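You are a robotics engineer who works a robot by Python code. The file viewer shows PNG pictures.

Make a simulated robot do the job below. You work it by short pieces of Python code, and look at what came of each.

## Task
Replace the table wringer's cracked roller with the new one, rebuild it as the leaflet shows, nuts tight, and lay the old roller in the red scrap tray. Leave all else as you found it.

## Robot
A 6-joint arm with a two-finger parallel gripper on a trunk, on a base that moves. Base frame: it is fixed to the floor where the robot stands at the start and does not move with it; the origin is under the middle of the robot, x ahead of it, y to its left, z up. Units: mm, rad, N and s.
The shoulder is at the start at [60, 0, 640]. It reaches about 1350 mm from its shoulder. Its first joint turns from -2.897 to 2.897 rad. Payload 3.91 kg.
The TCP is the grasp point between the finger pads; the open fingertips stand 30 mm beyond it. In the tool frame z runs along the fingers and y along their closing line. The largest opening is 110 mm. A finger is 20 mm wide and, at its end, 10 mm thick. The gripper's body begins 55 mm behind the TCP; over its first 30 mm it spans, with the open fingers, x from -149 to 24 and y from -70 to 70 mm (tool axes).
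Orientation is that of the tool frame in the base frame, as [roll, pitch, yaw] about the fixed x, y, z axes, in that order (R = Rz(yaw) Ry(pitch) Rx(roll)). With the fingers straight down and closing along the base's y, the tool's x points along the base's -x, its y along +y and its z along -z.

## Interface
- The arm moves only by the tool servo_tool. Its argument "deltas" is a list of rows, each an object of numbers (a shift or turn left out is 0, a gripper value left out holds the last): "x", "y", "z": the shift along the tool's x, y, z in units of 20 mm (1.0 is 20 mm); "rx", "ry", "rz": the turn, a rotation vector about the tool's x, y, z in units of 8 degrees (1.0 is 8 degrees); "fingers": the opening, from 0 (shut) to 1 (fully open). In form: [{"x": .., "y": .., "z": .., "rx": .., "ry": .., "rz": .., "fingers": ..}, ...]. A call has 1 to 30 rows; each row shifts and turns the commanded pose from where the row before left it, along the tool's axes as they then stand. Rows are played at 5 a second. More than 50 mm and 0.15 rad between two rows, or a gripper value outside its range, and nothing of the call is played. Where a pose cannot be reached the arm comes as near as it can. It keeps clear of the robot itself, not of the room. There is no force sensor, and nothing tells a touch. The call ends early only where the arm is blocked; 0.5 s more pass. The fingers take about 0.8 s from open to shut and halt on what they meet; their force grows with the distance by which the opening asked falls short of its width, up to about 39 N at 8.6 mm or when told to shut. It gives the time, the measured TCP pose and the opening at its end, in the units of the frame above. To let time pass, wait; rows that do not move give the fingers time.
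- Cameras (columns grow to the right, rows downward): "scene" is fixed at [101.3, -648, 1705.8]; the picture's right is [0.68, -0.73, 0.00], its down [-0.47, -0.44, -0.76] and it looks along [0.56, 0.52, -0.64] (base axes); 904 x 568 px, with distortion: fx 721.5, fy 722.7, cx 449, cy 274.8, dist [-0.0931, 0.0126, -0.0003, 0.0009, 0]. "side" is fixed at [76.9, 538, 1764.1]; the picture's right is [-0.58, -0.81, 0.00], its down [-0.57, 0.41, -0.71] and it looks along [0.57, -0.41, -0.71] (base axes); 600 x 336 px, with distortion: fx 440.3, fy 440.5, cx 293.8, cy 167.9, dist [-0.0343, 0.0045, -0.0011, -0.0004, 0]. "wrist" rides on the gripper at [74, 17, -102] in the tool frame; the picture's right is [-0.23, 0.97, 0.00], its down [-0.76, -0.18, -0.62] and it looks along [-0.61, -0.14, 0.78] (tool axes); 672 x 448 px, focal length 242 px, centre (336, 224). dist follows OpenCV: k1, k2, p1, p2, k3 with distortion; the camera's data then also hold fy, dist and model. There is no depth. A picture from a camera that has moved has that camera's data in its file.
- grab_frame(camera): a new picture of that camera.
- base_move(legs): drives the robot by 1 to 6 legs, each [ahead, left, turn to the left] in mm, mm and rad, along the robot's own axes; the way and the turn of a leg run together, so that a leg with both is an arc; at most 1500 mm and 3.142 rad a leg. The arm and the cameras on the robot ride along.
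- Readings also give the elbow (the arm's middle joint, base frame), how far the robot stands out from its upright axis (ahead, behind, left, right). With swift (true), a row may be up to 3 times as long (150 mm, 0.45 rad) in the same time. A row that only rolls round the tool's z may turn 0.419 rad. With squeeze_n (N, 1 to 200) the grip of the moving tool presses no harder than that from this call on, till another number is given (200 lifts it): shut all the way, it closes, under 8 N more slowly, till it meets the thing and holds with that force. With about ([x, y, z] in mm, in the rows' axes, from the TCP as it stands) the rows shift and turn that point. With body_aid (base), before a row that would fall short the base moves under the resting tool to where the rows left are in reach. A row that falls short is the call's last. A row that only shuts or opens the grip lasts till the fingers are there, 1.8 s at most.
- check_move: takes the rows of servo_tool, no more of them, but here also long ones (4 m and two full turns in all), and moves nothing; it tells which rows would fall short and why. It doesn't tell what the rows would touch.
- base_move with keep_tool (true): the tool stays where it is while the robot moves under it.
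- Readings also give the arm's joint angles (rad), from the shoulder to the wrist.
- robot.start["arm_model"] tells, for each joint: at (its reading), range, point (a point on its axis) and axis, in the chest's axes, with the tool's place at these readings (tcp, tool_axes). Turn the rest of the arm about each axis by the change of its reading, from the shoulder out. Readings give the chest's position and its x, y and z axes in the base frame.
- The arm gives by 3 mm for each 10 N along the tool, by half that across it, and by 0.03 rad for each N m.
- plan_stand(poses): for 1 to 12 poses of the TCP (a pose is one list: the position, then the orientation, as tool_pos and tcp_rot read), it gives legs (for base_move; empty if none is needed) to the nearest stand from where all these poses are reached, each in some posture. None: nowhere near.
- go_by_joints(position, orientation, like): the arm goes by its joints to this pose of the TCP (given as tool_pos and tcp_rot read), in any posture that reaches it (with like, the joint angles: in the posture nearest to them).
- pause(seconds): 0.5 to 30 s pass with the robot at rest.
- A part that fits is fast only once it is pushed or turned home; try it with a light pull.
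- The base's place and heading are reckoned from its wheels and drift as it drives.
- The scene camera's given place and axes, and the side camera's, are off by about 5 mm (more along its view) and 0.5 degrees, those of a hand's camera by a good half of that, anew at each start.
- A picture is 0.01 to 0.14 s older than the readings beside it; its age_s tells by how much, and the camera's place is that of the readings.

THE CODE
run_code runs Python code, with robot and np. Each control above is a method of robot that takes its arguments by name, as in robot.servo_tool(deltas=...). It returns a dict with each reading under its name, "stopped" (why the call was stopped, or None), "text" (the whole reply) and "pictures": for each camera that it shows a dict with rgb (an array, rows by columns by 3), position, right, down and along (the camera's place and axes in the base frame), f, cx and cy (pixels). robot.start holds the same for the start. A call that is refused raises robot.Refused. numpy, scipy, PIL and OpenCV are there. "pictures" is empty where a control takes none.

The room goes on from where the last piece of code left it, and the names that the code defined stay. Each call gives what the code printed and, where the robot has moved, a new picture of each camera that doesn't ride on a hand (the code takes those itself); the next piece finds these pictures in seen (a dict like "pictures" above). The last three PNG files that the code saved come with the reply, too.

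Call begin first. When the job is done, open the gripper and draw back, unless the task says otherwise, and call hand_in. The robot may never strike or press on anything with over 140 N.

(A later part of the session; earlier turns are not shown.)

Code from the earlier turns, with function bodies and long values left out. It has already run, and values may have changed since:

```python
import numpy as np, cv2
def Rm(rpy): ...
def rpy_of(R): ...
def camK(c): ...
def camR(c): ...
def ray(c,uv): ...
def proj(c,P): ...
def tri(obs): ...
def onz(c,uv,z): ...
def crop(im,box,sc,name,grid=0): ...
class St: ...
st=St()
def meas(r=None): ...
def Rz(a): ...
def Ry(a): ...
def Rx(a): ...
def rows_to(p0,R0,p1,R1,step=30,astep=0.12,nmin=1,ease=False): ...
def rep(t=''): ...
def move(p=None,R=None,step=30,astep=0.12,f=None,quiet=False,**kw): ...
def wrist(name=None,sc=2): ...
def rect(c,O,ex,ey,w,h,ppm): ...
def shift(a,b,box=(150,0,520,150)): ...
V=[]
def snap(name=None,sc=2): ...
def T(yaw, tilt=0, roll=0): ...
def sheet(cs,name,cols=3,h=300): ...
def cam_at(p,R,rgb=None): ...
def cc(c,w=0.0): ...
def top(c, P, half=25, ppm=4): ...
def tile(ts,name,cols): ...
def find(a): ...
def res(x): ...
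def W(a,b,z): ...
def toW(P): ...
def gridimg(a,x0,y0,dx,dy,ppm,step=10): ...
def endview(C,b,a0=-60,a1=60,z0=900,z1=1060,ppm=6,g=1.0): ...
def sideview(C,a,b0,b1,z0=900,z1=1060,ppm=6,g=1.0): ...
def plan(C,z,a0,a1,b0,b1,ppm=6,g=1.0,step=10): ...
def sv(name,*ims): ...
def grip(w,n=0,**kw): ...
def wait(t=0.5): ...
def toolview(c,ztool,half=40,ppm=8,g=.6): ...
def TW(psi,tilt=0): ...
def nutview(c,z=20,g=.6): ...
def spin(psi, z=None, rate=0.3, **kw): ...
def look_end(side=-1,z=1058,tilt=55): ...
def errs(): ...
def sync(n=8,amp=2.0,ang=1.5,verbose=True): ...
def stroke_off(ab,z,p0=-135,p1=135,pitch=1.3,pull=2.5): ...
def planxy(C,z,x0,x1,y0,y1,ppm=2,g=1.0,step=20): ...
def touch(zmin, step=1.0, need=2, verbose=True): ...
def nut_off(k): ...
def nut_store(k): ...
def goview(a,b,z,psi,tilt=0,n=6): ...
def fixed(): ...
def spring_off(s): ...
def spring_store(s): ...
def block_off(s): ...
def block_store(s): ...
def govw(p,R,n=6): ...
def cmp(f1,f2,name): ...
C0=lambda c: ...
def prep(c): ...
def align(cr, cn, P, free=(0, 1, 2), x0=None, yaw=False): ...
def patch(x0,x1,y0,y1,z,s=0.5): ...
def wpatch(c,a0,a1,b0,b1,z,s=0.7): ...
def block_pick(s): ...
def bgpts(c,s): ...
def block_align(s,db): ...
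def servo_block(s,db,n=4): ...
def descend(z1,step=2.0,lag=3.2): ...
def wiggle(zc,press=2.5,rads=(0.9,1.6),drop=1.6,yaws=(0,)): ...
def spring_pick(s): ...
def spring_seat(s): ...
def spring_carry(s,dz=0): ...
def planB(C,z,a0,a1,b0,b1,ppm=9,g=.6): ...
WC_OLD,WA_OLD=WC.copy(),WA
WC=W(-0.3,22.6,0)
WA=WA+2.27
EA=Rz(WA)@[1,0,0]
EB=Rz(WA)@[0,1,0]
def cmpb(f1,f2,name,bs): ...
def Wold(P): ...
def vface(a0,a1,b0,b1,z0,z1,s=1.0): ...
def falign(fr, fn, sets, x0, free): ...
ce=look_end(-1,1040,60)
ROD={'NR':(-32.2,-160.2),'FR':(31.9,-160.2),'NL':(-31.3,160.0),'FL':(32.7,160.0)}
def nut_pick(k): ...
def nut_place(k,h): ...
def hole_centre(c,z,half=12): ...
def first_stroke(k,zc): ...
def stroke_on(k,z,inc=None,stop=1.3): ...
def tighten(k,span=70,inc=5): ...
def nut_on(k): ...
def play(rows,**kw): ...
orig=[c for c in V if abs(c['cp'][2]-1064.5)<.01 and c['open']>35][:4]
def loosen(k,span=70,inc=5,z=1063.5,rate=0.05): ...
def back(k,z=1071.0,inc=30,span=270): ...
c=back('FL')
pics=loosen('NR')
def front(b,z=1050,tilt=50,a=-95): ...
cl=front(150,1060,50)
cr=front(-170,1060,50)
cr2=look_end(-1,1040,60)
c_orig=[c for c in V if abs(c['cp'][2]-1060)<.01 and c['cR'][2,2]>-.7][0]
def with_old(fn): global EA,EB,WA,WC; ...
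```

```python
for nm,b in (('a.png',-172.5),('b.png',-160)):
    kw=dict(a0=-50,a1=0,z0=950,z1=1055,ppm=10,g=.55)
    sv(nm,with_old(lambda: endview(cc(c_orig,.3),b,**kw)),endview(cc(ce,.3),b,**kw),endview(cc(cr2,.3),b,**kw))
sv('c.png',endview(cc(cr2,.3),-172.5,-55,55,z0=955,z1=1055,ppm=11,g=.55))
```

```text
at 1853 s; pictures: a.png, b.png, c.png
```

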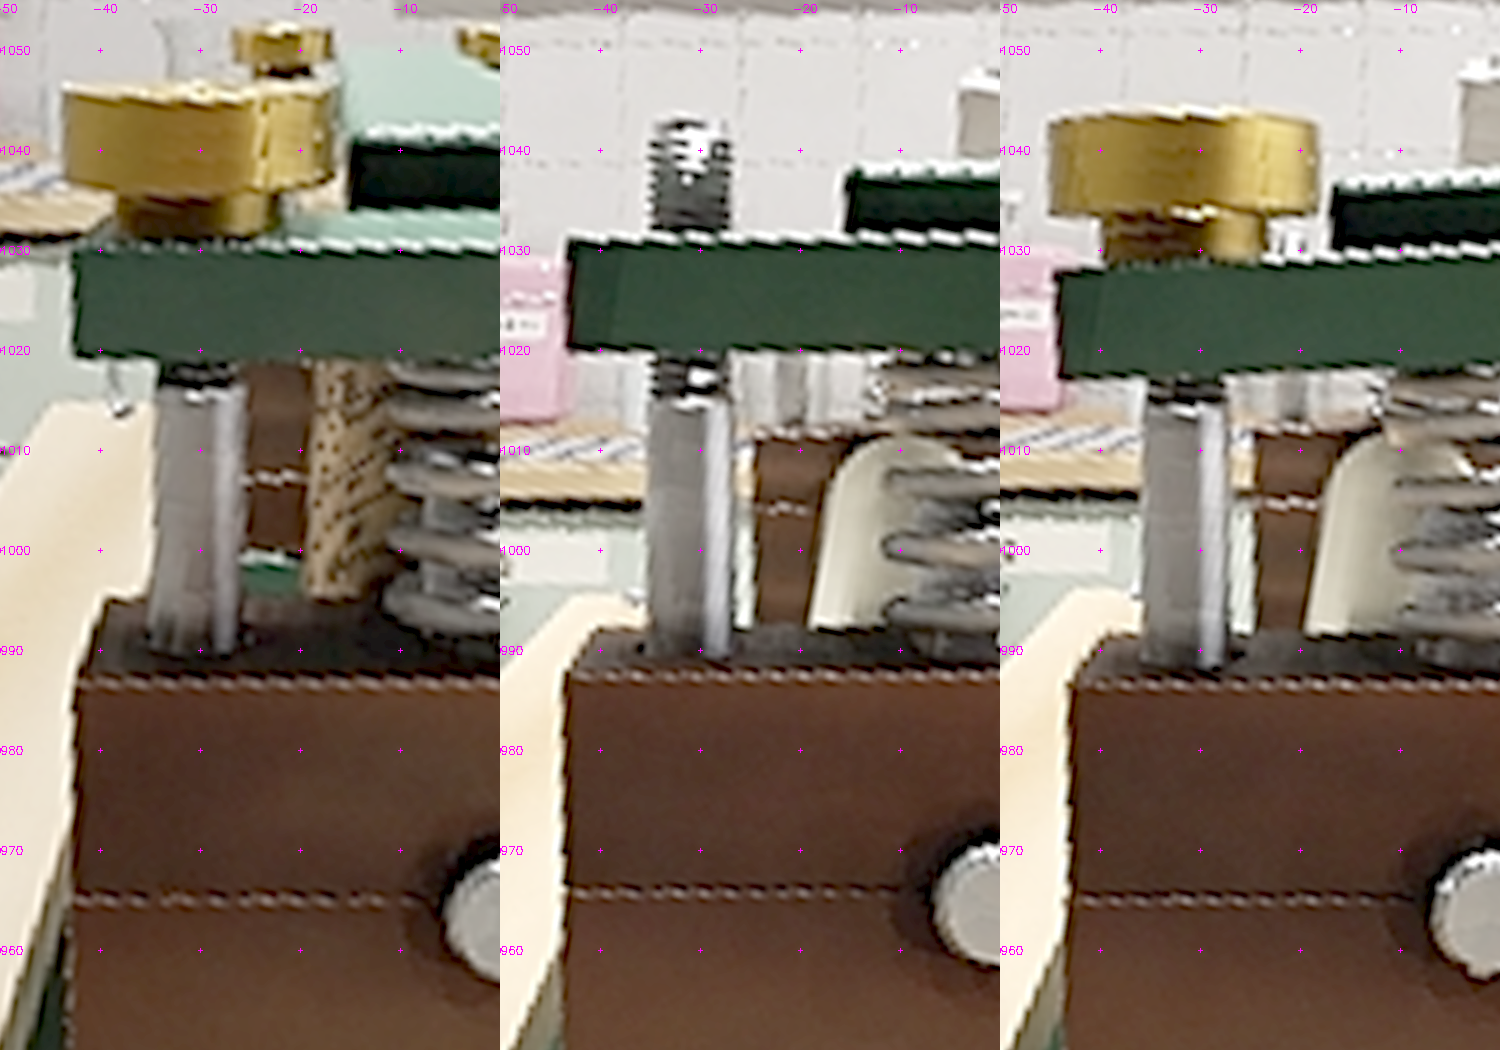

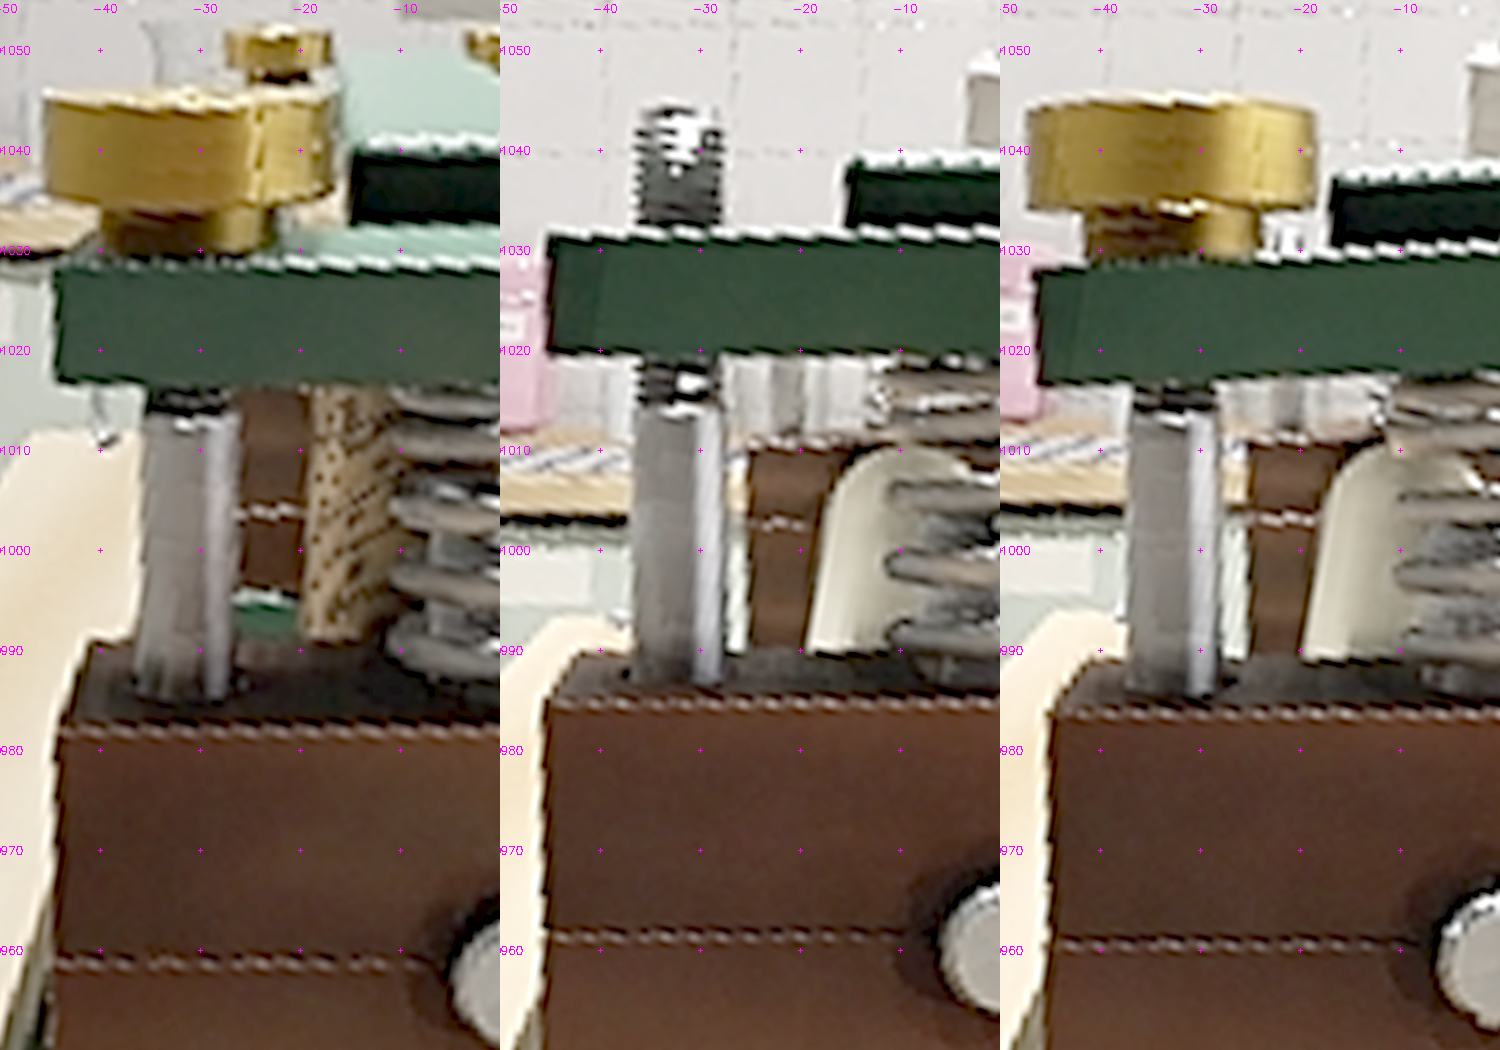

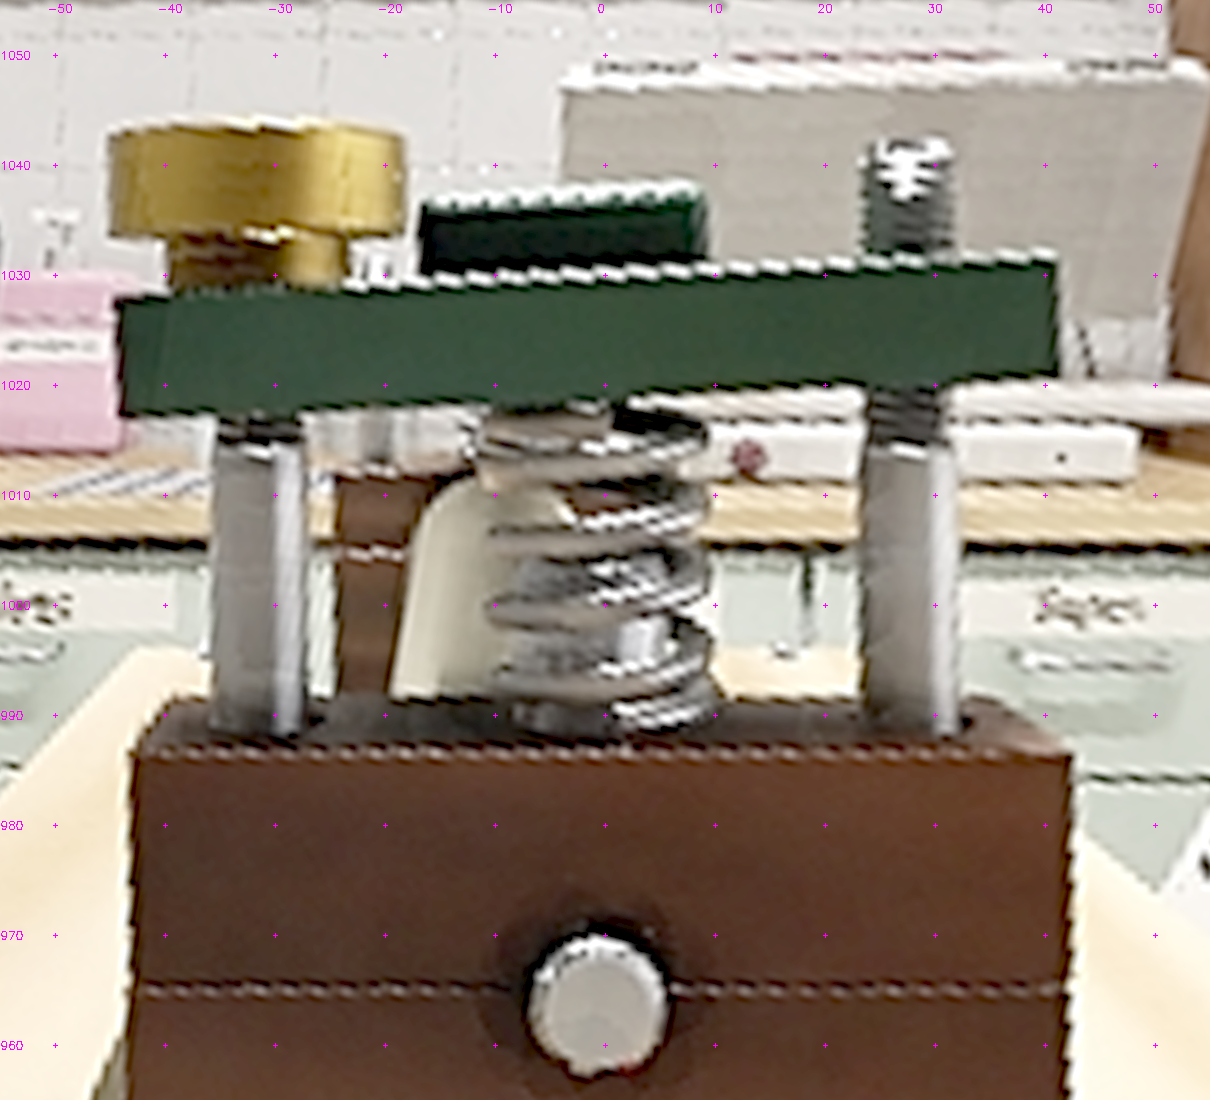

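```python
a,b=ROD['FL']; move(W(0,0,1135),TW(45),quiet=True); move(W(a,b,1120),TW(0),f=38,quiet=True); st.psi=0; move(W(a,b,1090),quiet=True)
pics=[back('FL',z) for z in (1072,1073,1074)]
p2=loosen('NR'); tile([nutview(c,24.5,.45) for c in pics]+[nutview(c,20,.45) for c in p2],'a.png',3)
```

```text
FL back: open 27.0 [(30, -0.07, 27.0), (60, -0.44, 26.8), (90, -0.31, 26.8), (120, -0.44, 26.8), (150, -0.19, 26.8), (180, -0.11, 26.8), (210, -0.2, 26.8), (240, -0.18, 26.8), (270, -0.22, 26.8)] z err 1.8
FL back: open 26.7 [(30, -0.01, 26.7), (60, -0.33, 26.7), (90, -0.54, 26.7), (120, -0.5, 26.7), (150, -0.36, 26.7), (180, -0.4, 26.9), (210, -0.03, 26.9), (240, -0.18, 26.9), (270, -0.27, 26.9)] z err 1.2
FL back: open 26.9 [(30, -0.12, 26.9), (60, -0.04, 26.9), (90, -0.13, 26.9), (120, -0.16, 26.9), (150, -0.08, 26.9), (180, -0.06, 26.9), (210, 0.14, 26.9), (240, 0.11, 26.9), (270, 0.01, 26.9)] z err 0.5
NR open 28.3 [(5, -0.09, 27.7), (10, -0.56, 26.9), (15, -0.46, 26.9), (20, -0.3, 26.9), (25, -0.66, 26.9), (30, -0.45, 26.9), (35, -0.41, 26.9), (40, -0.36, 26.9), (45, -0.55, 26.9), (50, -0.74, 26.9), (55, -0.35, 26.9), (60, -0.43, 26.9), (65, -0.61, 26.9), (70, -0.51, 26.9)]
at 1958 s; pictures: scene, side, a.png
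```

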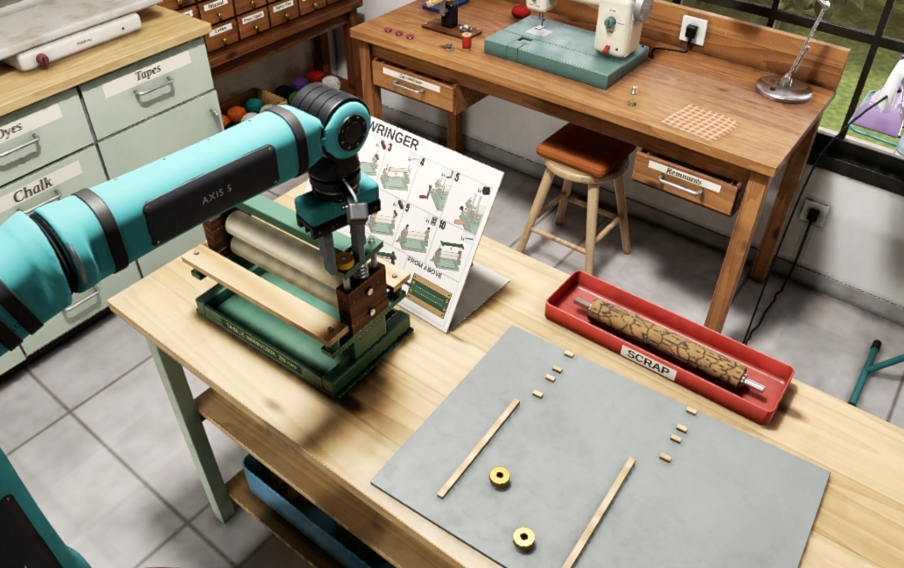

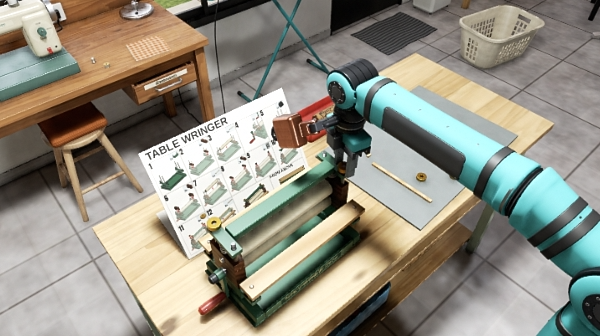

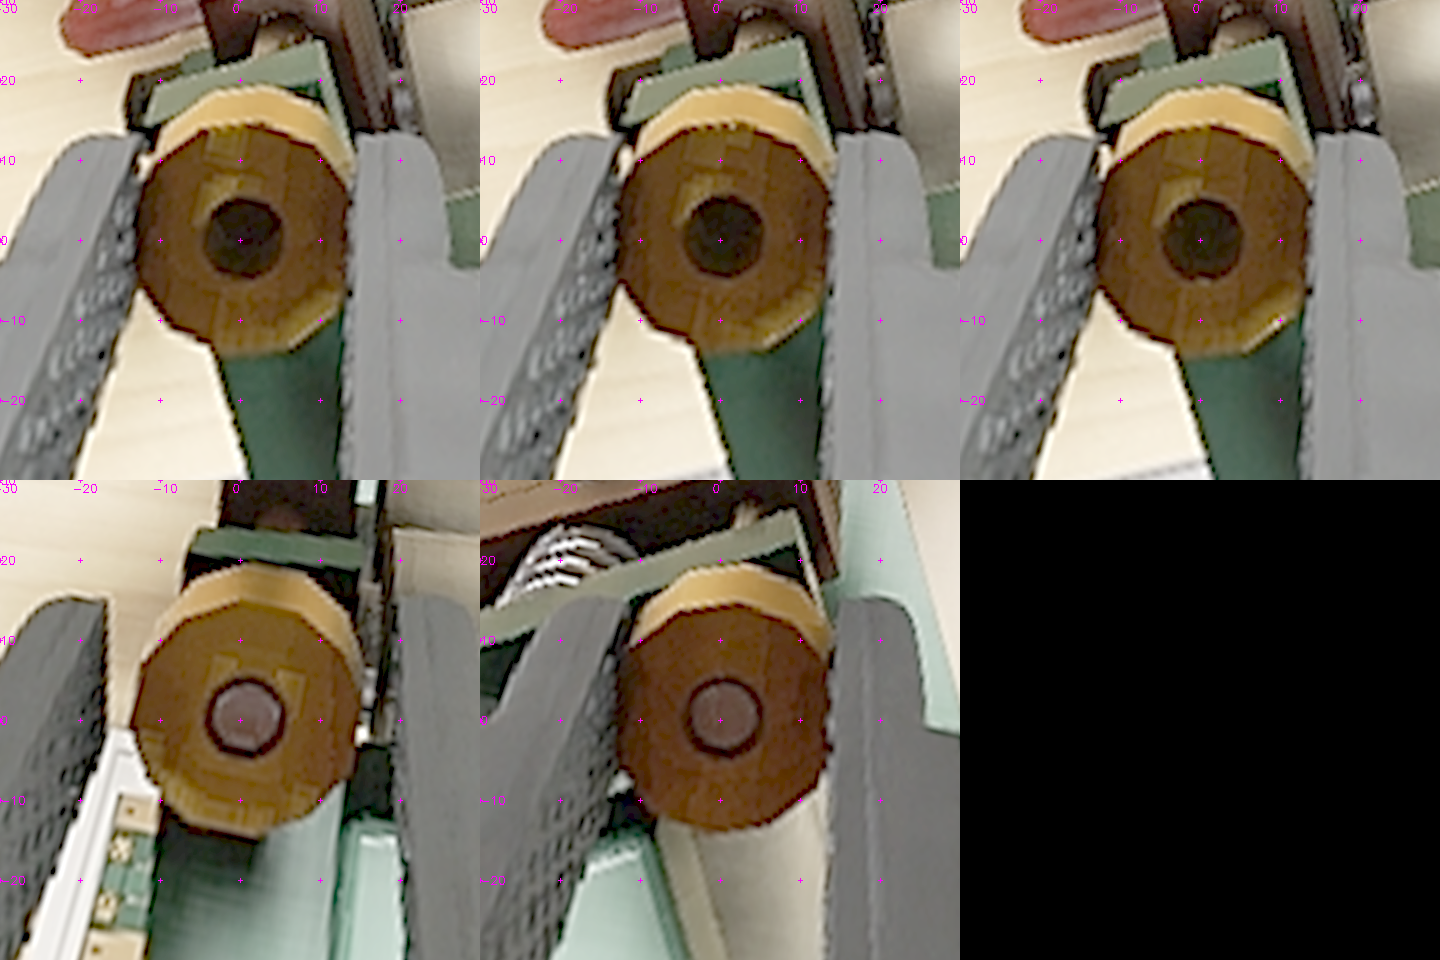

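```python
pics=[back('NR',z) for z in (1070.5,1071.3)]
move([st.p[0],st.p[1],1135],step=10,quiet=True,f=38); spin(90); grip(104); move(W(0,-180,1135),TW(90),quiet=True); sync(6)
cr3=look_end(-1,1040,60)
sv('c.png',endview(cc(cr3,.3),-172.5,-55,55,z0=955,z1=1055,ppm=11,g=.55))
```

```text
NR back: open 28.9 [(30, 0.08, 28.9), (60, -0.81, 28.9), (90, -0.5, 27.0), (120, -0.13, 27.0), (150, 0.07, 27.0), (180, -0.08, 27.0), (210, 0.17, 27.0), (240, -0.26, 27.0), (270, -0.07, 27.0)] z err 2.9
NR back: open 26.9 [(30, -0.09, 26.9), (60, -0.35, 26.9), (90, 0.13, 26.9), (120, -0.31, 26.9), (150, -0.33, 26.9), (180, -0.02, 26.9), (210, -0.34, 26.9), (240, 0.08, 26.9), (270, 0.28, 26.9)] z err 0.4
sync [-1.12  0.25  0.82  0.25 -0.13  0.05] sd [0.6  0.47 0.33 0.04 0.1  0.06]
 t 2019.0 pos [ 635.3  -27.9 1040.8] rpy [3.132, 1.041, -1.457] open 103.6 err [-0.58 -1.11  0.8 ] aerr [-0.39  0.23 -0.03] j [0.33, 0.065, 0.0, 1.742, 0.93, 1.82, -2.012]
at 2022 s; pictures: scene, side, c.png
```

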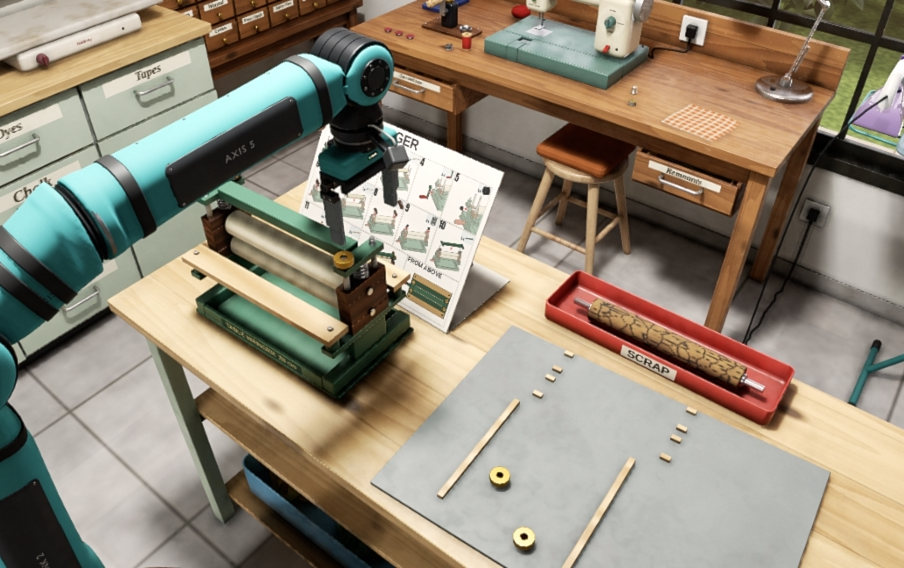

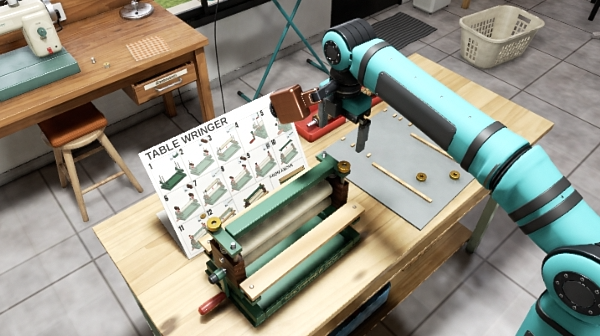

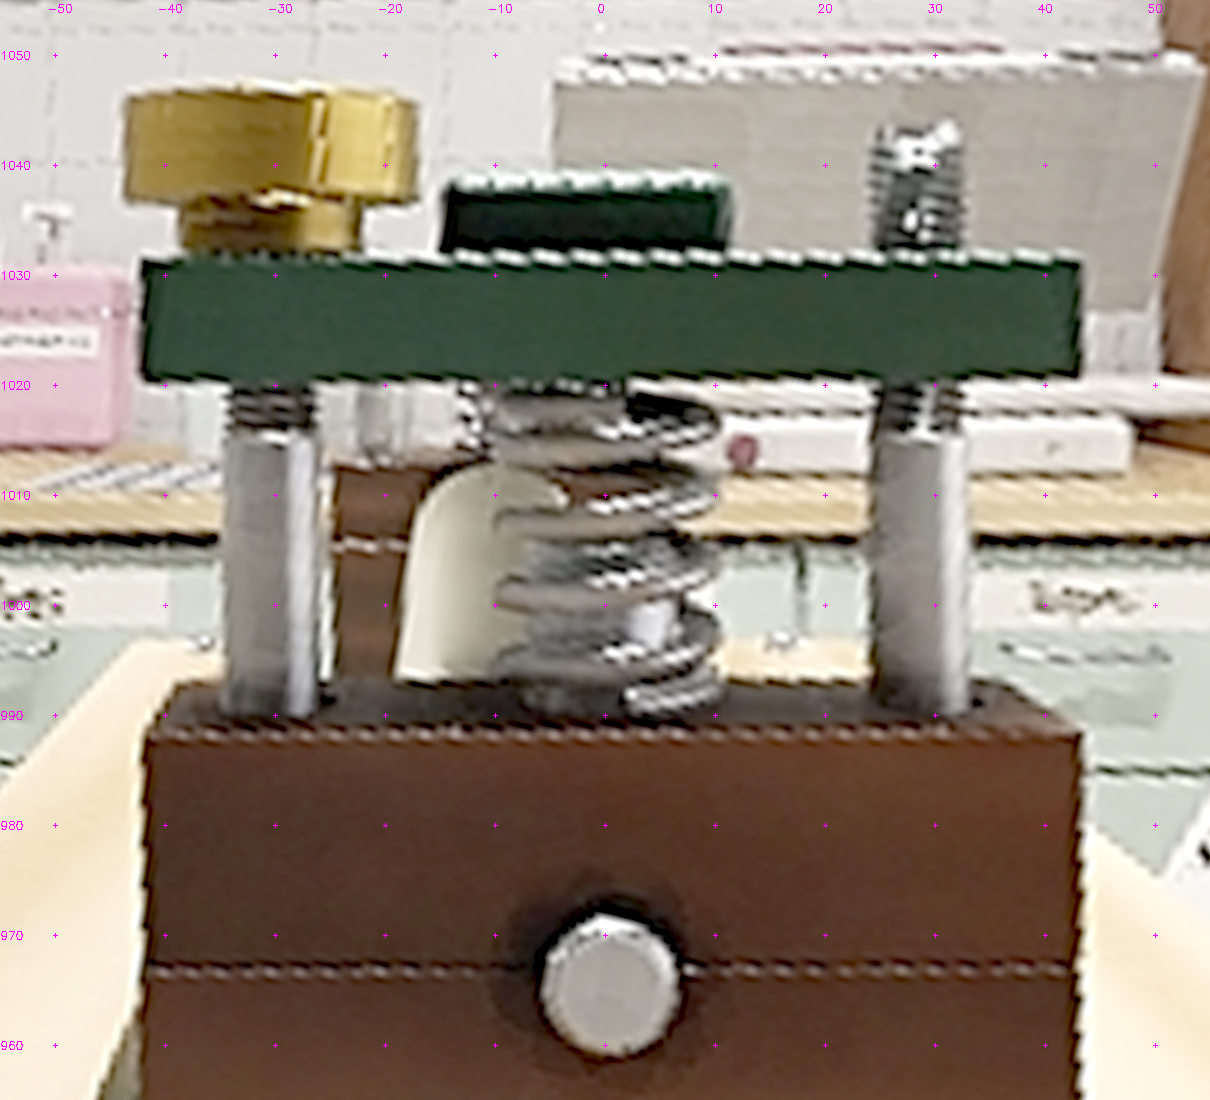

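```python
a,b=ROD['FL']; move(W(0,0,1135),TW(45),quiet=True); move(W(a,b,1120),TW(0),f=38,quiet=True); st.psi=0; move(W(a,b,1090),quiet=True); sync(8)
for z in (1074.5,1073.4,1072.3,1071.3): c,log=stroke_on('FL',z,inc=90)
cFL=snap(); grip(38); move([st.p[0],st.p[1],1110],step=10,quiet=True); spin(0); sync(6)
def nut_start(k):
    h,pa=nut_pick(k)
    h=hole_centre(pa[0],24.5)[0]; h[0]=np.clip(h[0],-1,1)
    zc,pb=nut_place(k,h); pics=pa+pb
    tile([nutview(c,24.5) for c in pics],'a.png',2)
    if zc>1078: print('not entered'); return None
    if not first_stroke(k,zc): print('thread not caught'); return None
    for z in (1074.3,1073.2,1072.1,1071.3): c,log=stroke_on(k,z,inc=90)
    c=snap(); grip(38); move([st.p[0],st.p[1],1110],step=10,quiet=True); spin(0); sync(6); return c
cFR=nut_start('FR')
tile([nutview(c,24.5,.45) for c in (cFL,cFR) if c],'b.png',2)
```

```text
sync [ 1.35  0.13 -1.54 -0.25  0.02 -0.13] sd [0.5  0.35 0.43 0.04 0.08 0.09]
stroke z 1074.5 e0 [-0.99  0.91  0.5  -0.01 -0.29  0.41] open 26.8 hole [-0.17  0.79] [(90, 0.0, 26.8), (180, -0.25, 26.8), (270, 0.2, 26.8)] z err -1.1
stroke z 1073.4 e0 [ 0.01 -0.69  1.4   0.03 -0.06  0.36] open 26.9 hole [0.2  0.37] [(90, 0.06, 26.9), (180, 0.21, 26.9), (270, 0.03, 26.9)] z err -1.6
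stroke z 1072.3 e0 [-0.29  0.71  0.4  -0.06  0.24  0.47] open 26.6 hole [-0.27  0.72] [(90, -0.06, 26.6), (180, 0.27, 26.6), (270, 0.48, 26.6)] z err -0.2
stroke z 1071.3 e0 [-0.39  1.01 -0.8  -0.17  0.25  0.76] open 27.0 hole [ 0.54 -0.27] [(90, 0.23, 27.0), (180, 0.27, 27.0), (270, 0.43, 27.0)] z err 0.3
sync [ 0.33 -0.38 -0.15 -0.18 -0.16  0.42] sd [0.54 0.89 0.43 0.11 0.09 0.2 ]
sync [-0.87  1.95 -2.64  0.31  0.17  0.05] sd [0.57 0.74 0.49 0.11 0.1  0.13]
on mat [1.13 0.44] 0.96
on mat [-0.41  0.44] 0.95
grip 26.8
in hand [-0.35  0.08] 0.54
sync [ 0.69 -0.87  0.15 -0.12 -0.08  0.07] sd [0.74 0.7  0.57 0.13 0.16 0.14]
touch True [(1087.0, 1088.7), (1086.0, 1087.3), (1085.0, 1086.4), (1084.0, 1083.7), (1083.0, 1082.7), (1082.0, 1082.6), (1081.0, 1081.5), (1080.0, 1080.2), (1079.0, 1079.8), (1078.0, 1077.6), (1077.0, 1076.9), (1076.0, 1075.3), (1075.0, 1075.3), (1074.0, 1075.3), (1073.0, 1075.3)]
contact at 1075.3 [ 0.24  1.76  2.3   0.25 -0.2  -0.07]
turned; z 1075.3 1072.3 [ 0.24 -0.44 -1.    0.17  0.13 -0.11] 26.8
pull: rise 0.0
stroke z 1074.3 e0 [-0.14  0.9  -1.   -0.11  0.01  0.16] open 27.1 hole [ 0.   -0.37] [(90, -0.08, 27.1), (180, 0.07, 27.1), (270, 0.12, 27.1)] z err -0.6
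stroke z 1073.2 e0 [-0.24 -1.1  -0.3  -0.03 -0.19  0.33] open 27.0 hole [0.28 0.04] [(90, 0.21, 27.0), (180, 0.19, 27.0), (270, 0.12, 27.0)] z err -1.3
stroke z 1072.1 e0 [ 1.56 -0.1   0.3   0.14 -0.25  0.68] open 26.7 hole [ 0.83 -0.37] [(90, 0.5, 26.7), (180, 0.07, 26.7), (270, 0.35, 26.7)] z err -0.8
stroke z 1071.3 e0 [ 0.06 -0.7   1.1  -0.04  0.1   0.74] open 27.0 hole [1.02 0.  ] [(90, 0.67, 26.9), (180, 0.07, 27.0), (270, 0.58, 27.0)] z err 1.3
sync [-0.82  0.45  0.25  0.08  0.02  0.45] sd [0.95 0.37 0.49 0.17 0.16 0.07]
at 2236 s; pictures: scene, side, a.png, b.png
```

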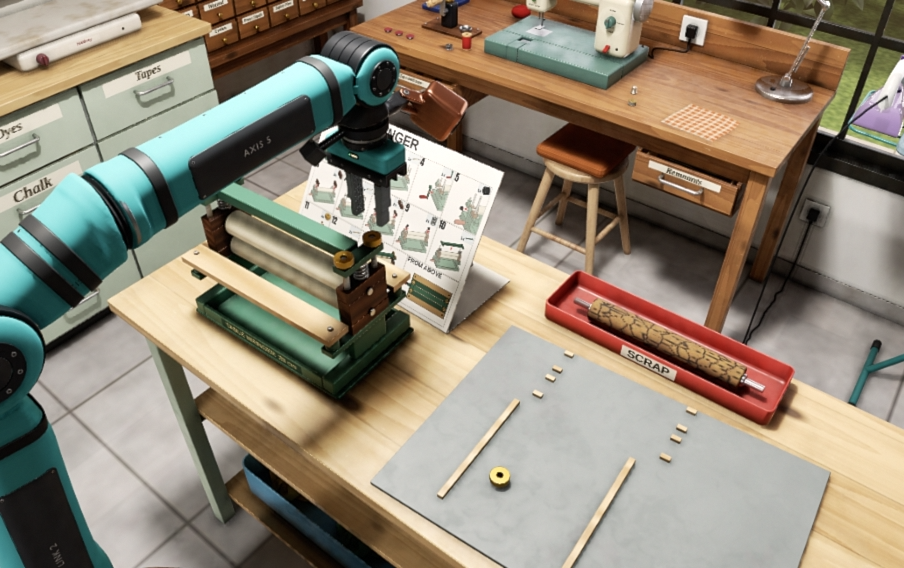

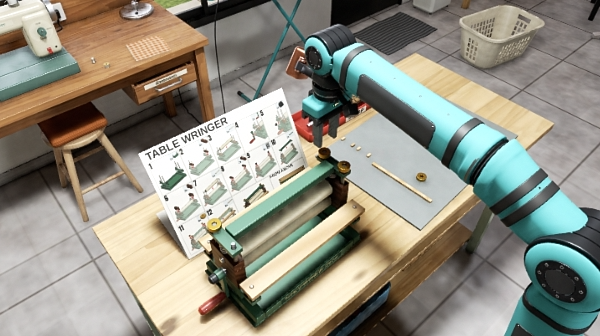

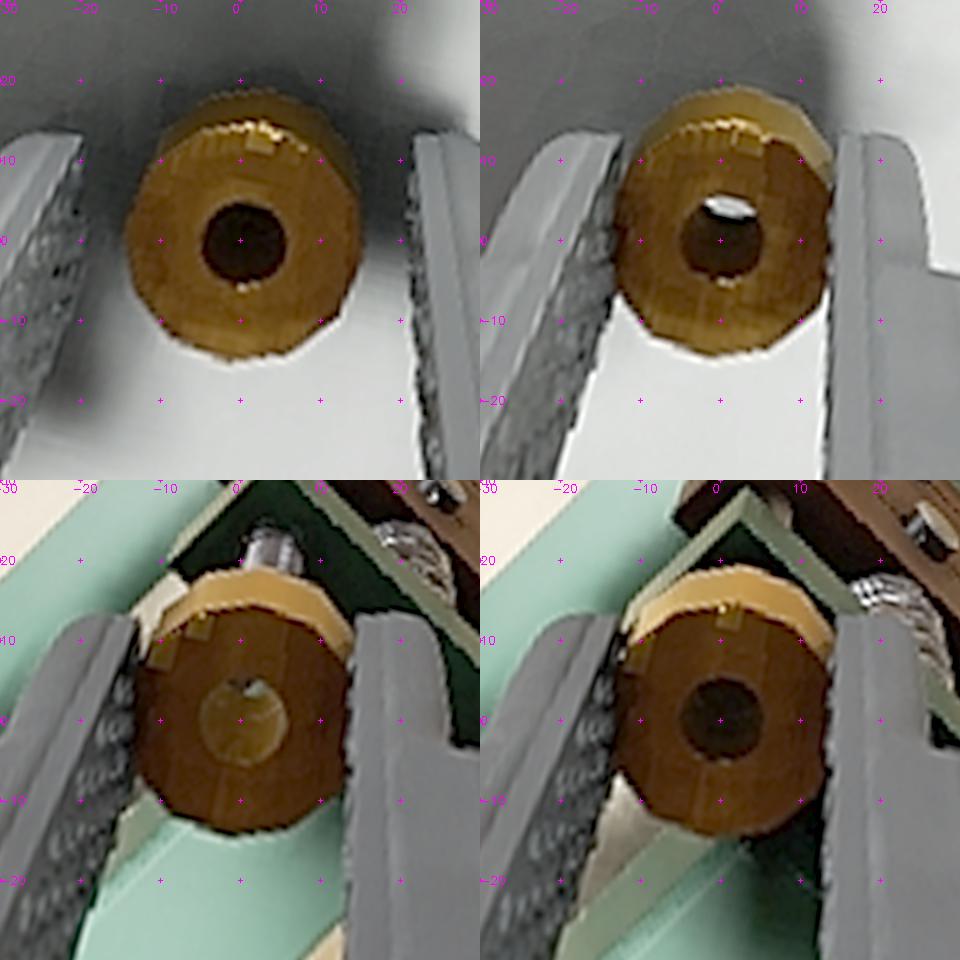

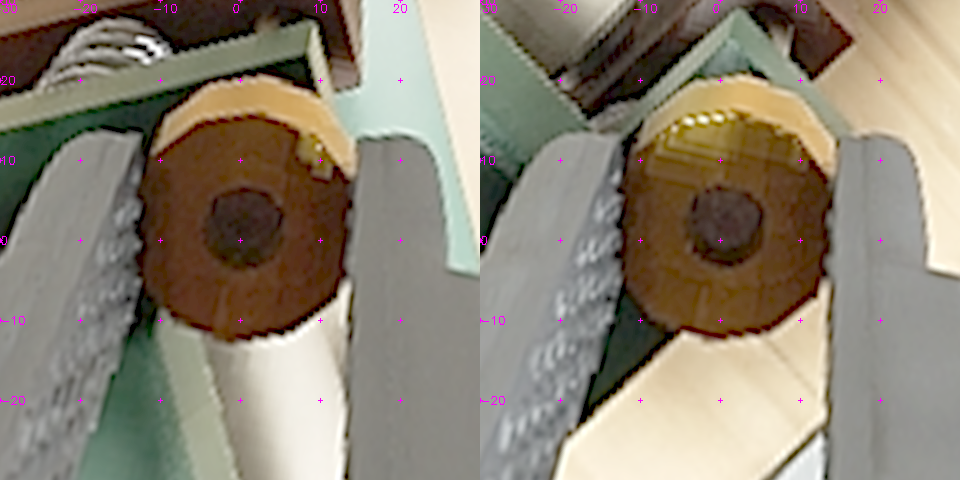

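```python
cNL=nut_start('NL')
def deep_look(k):
    a,b=ROD[k]; d0=15 if k in('NR','FL') else -75
    move([st.p[0],st.p[1],1110],quiet=True,f=38); move(W(a,b,1110),TW(d0),quiet=True); st.psi=d0; move(W(a,b,1080),quiet=True); sync(6,verbose=False)
    move(W(a,b,1066),step=5,quiet=True); wait(); c=snap(); move(W(a,b,1100),step=10,quiet=True); return c
def holeview(c,z=21):
    h,_=hole_centre(c,z); C=C0(c)
    im=rect(C,np.array([h[0]+9,h[1]-9,z]),np.array([0,1.,0]),np.array([-1.,0,0]),18,18,20)[...,2].astype('f4'); im=np.clip((im-im.min())/(np.percentile(im,98)-im.min()),0,1)
    return gridimg(np.dstack([(im*255).astype('u1')]*3),-9,9,1,-1,20,2)
DL={k:deep_look(k) for k in ('NL','FL','FR','NR')}
tile([holeview(DL[k]) for k in ('NR','FR','NL','FL')]+[holeview(c,19.5) for c in orig],'b.png',4)
```

```text
sync [ 0.82  0.19  0.89 -0.    0.11 -0.04] sd [0.88 0.37 0.73 0.1  0.09 0.06]
on mat [ 0.52 -0.9 ] 0.96
grip 26.9
in hand [ 0.09 -0.03] 0.56
sync [-1.23 -0.32 -0.53 -0.02  0.05 -0.09] sd [0.46 0.48 0.69 0.12 0.14 0.19]
touch True [(1087.0, 1088.4), (1086.0, 1088.3), (1085.0, 1086.6), (1084.0, 1086.3), (1083.0, 1082.9), (1082.0, 1082.5), (1081.0, 1082.4), (1080.0, 1081.6), (1079.0, 1080.3), (1078.0, 1077.6), (1077.0, 1077.5), (1076.0, 1077.5), (1075.0, 1077.5)]
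contact at 1077.5 [ 0.14  1.66  2.5   0.02 -0.06 -0.16]
turned; z 1077.2 1075.1 [ 0.14  1.16 -0.4  -0.08 -0.14  0.08] 26.9
pull: rise 4.2
thread not caught
at 2331 s; pictures: scene, side, a.png, b.png
```

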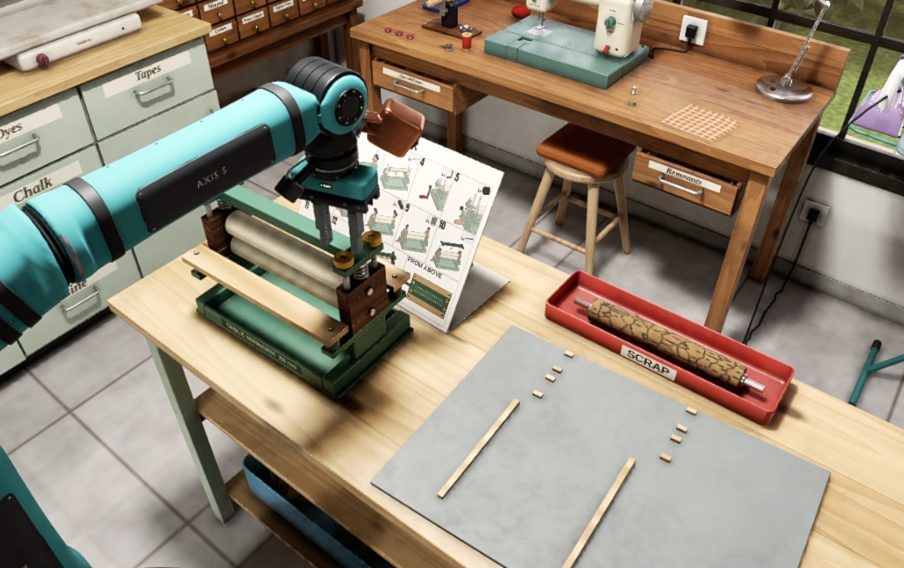

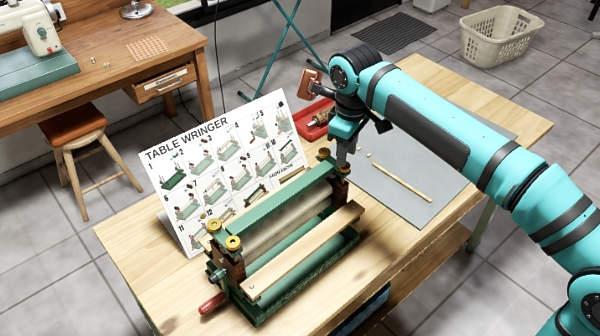

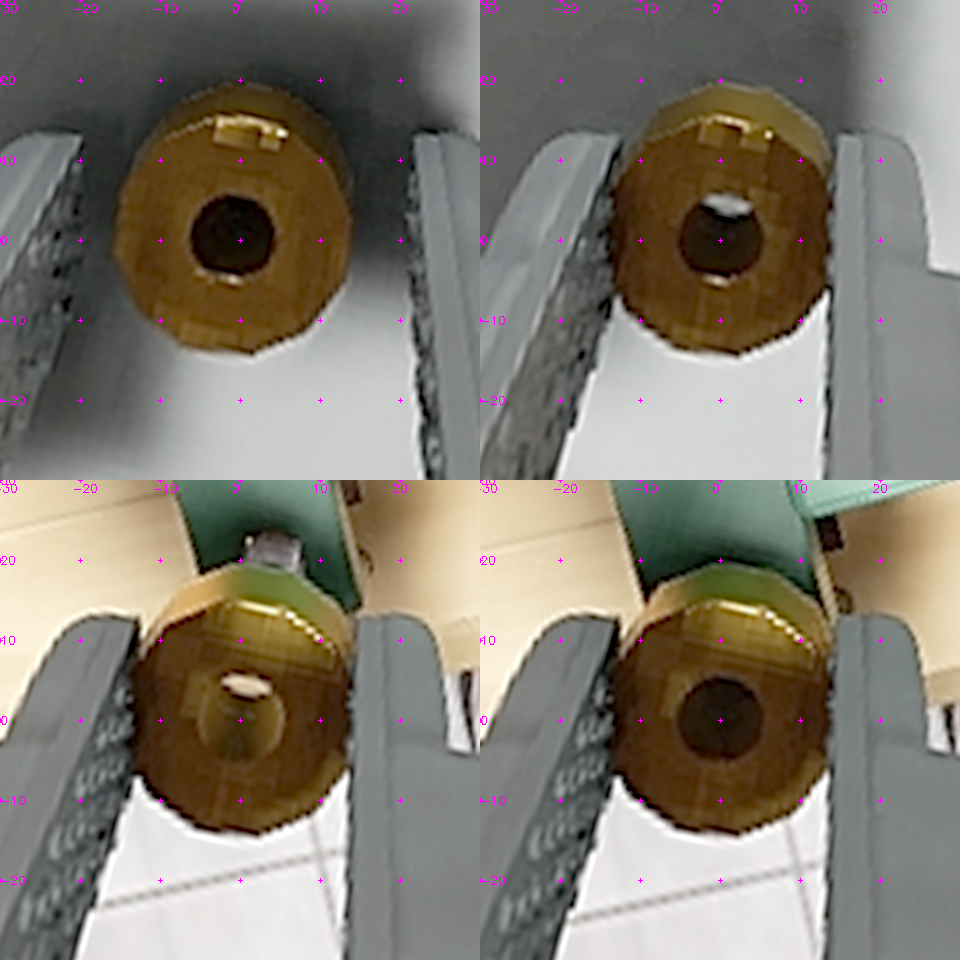

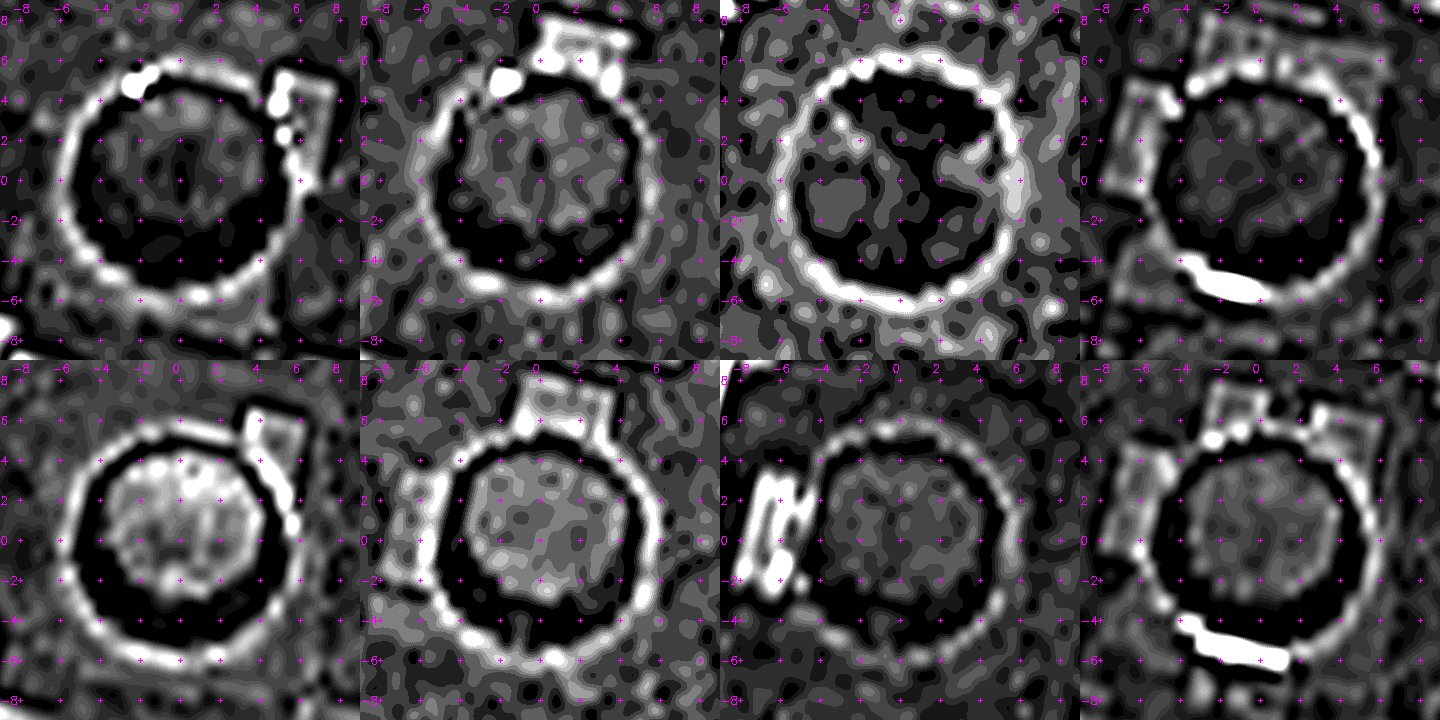

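```python
k='NL'; a,b=ROD[k]
move([st.p[0],st.p[1],1115],quiet=True); move(W(a,b,1115),TW(0),quiet=True); st.psi=0; spin(165); move(W(a,b,1090),TW(165),quiet=True); sync(10)
move(W(a,b,1075),step=5,quiet=True); wait(); c0=snap(); print(hole_centre(c0,24.5)); print(grip(0,2))
ok=first_stroke(k,1074.5)
if ok:
    for z in (1074.3,1073.2,1072.1,1071.3): c,log=stroke_on(k,z,inc=90)
    grip(38); move([st.p[0],st.p[1],1110],step=10,quiet=True); spin(0); sync(6); DL['NL']=deep_look('NL')
    tile([holeview(DL[k]) for k in ('NR','FR','NL','FL')],'b.png',4)
sv('a.png',nutview(c0,24.5))
```

```text
sync [ 0.   -0.84 -0.18 -0.02 -0.04 -0.03] sd [0.54 0.5  0.62 0.11 0.09 0.06]
(array([0.42, 0.38]), np.float64(0.87))
27.0
turned; z 1075.6 1074.1 [ 0.43 -0.57  1.6  -0.03 -0.2   0.14] 27.0
pull: rise 0.1
stroke z 1074.3 e0 [-0.67  0.13  0.6   0.18 -0.2   0.19] open 26.8 hole [-0.2  -0.04] [(90, 0.0, 26.8), (180, 0.15, 26.8), (270, 0.03, 26.8)] z err -2.8
stroke z 1073.2 e0 [1.33 0.73 0.1  0.29 0.19 0.24] open 27.1 hole [ 0.3  -0.15] [(90, 0.29, 27.1), (180, 0.38, 27.1), (270, 0.43, 27.1)] z err -1.0
stroke z 1072.1 e0 [-0.07  0.23 -0.5  -0.2   0.08  0.41] open 26.9 hole [0.23 0.25] [(90, 0.69, 26.9), (180, 0.55, 26.9), (270, 0.71, 26.9)] z err 0.0
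stroke z 1071.3 e0 [ 0.13 -0.57 -0.3   0.01 -0.17  0.36] open 27.2 hole [0.54 0.22] [(90, 0.58, 27.2), (180, 0.32, 27.2), (270, 0.89, 27.2)] z err 0.0
sync [ 0.23 -0.3   0.2  -0.21 -0.01  0.6 ] sd [0.68 0.57 0.28 0.1  0.15 0.06]
at 2438 s; pictures: scene, side, b.png, a.png
```

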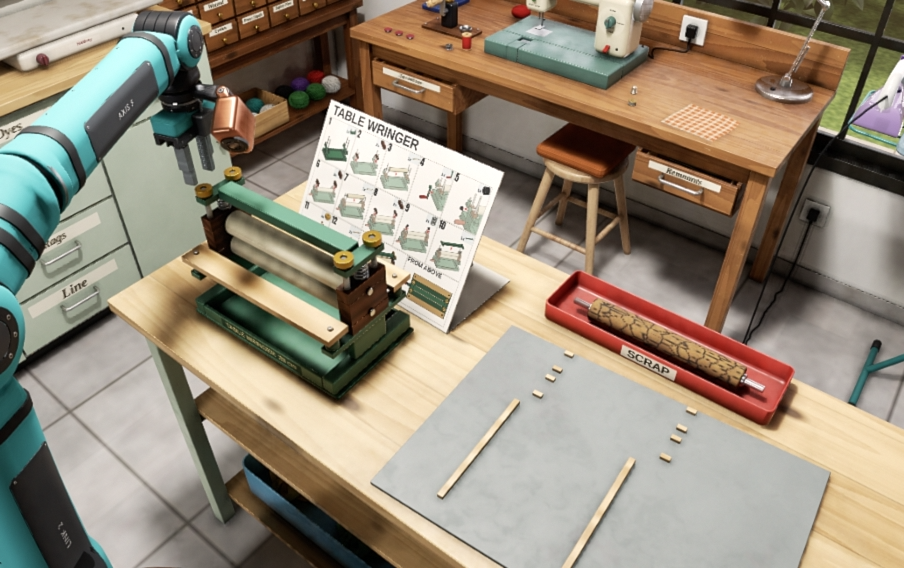

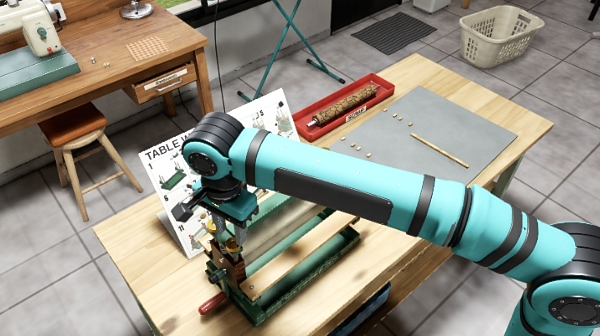

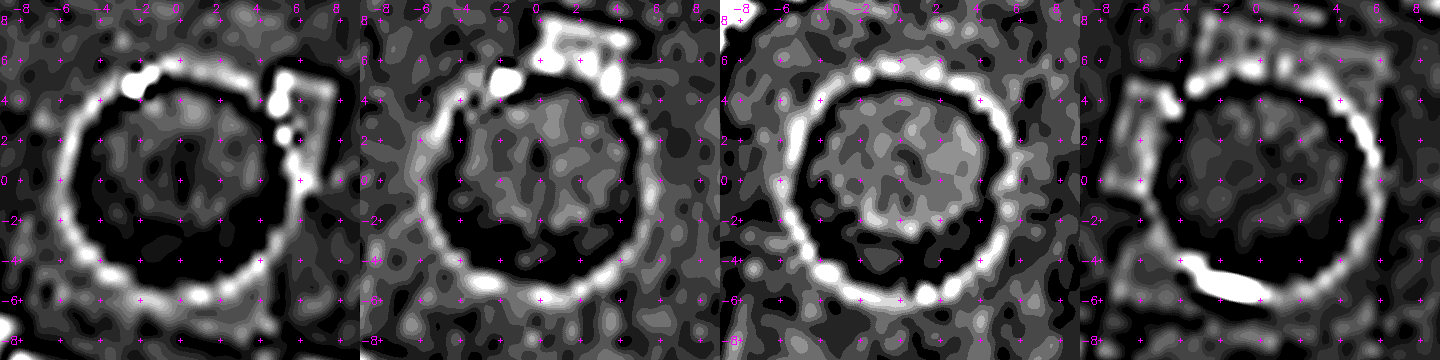

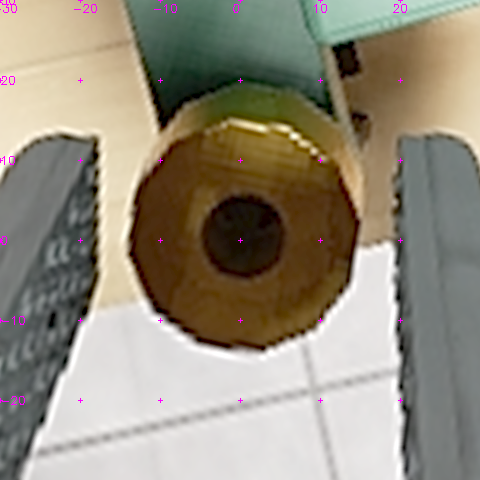

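```python
def turn_deep(k,span=75,inc=15,rate=0.07):
    a,b=ROD[k]; d1=80 if k in('NR','FL') else -8
    move([st.p[0],st.p[1],1095],quiet=True,f=38); move(W(a,b,1095),TW(d1),step=35,quiet=True); st.psi=d1; move(W(a,b,1080),quiet=True); sync(6,verbose=False)
    move(W(a,b,1064.5),step=5,quiet=True); wait(); c=snap(); o=grip(0,2); log=[]
    for psi in np.arange(d1-inc,d1-span-1,-inc):
        spin(psi,rate=rate); e=errs(); log.append((round(float(e[5]),2),st.r['opening']))
    spin(st.psi+max(0,min(1.5,e[5])),rate=0.05); grip(38); move(W(a,b,1095),step=10,quiet=True)
    print(k,o,log); return c,log
for rnd in range(3):
    print('round',rnd); cs={}
    for k in ('NL','FR','NR','FL'):
        if rnd==0 and k=='NL': cs[k],_=turn_deep(k,span=30)
        else: cs[k],_=turn_deep(k)
tile([holeview(cs[k],19.5) for k in ('NR','FR','NL','FL')],'b.png',4)
```

```text
round 0
NL 27.6 [(0.19, 27.0), (0.18, 27.0)]
FR 27.7 [(0.3, 27.7), (0.12, 27.7), (0.34, 27.7), (0.5, 27.7), (0.37, 27.8)]
NR 28.0 [(0.2, 28.0), (0.08, 28.1), (-0.22, 27.8), (0.11, 27.6), (0.04, 26.9)]
FL 27.0 [(0.26, 27.0), (0.08, 27.0), (0.18, 27.0), (-0.12, 27.0), (-0.01, 27.0)]
round 1
NL 28.4 [(0.19, 28.4), (-0.05, 28.4), (0.45, 28.4), (0.15, 28.4), (0.26, 28.4)]
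FR 29.0 [(0.47, 29.0), (0.52, 28.9), (0.22, 28.7), (0.38, 26.8), (0.37, 26.8)]
NR 28.5 [(0.32, 28.5), (0.25, 28.5), (0.07, 28.5), (0.23, 28.5), (0.16, 28.5)]
FL 28.6 [(0.26, 28.6), (0.02, 28.6), (0.18, 28.6), (0.17, 28.6), (0.1, 28.6)]
round 2
NL 28.7 [(0.42, 27.1), (0.41, 26.9), (0.51, 26.9), (0.67, 26.9), (1.23, 27.4)]
FR 28.5 [(0.76, 28.5), (0.18, 28.3), (1.2, 27.0), (0.5, 28.8), (0.08, 28.4)]
NR 28.7 [(0.26, 28.7), (0.19, 28.7), (0.41, 28.7), (0.06, 28.7), (0.27, 28.7)]
FL 28.7 [(0.09, 28.7), (0.02, 28.7), (0.12, 28.6), (0.17, 28.2), (0.62, 27.2)]
at 2667 s; pictures: scene, side, b.png
```

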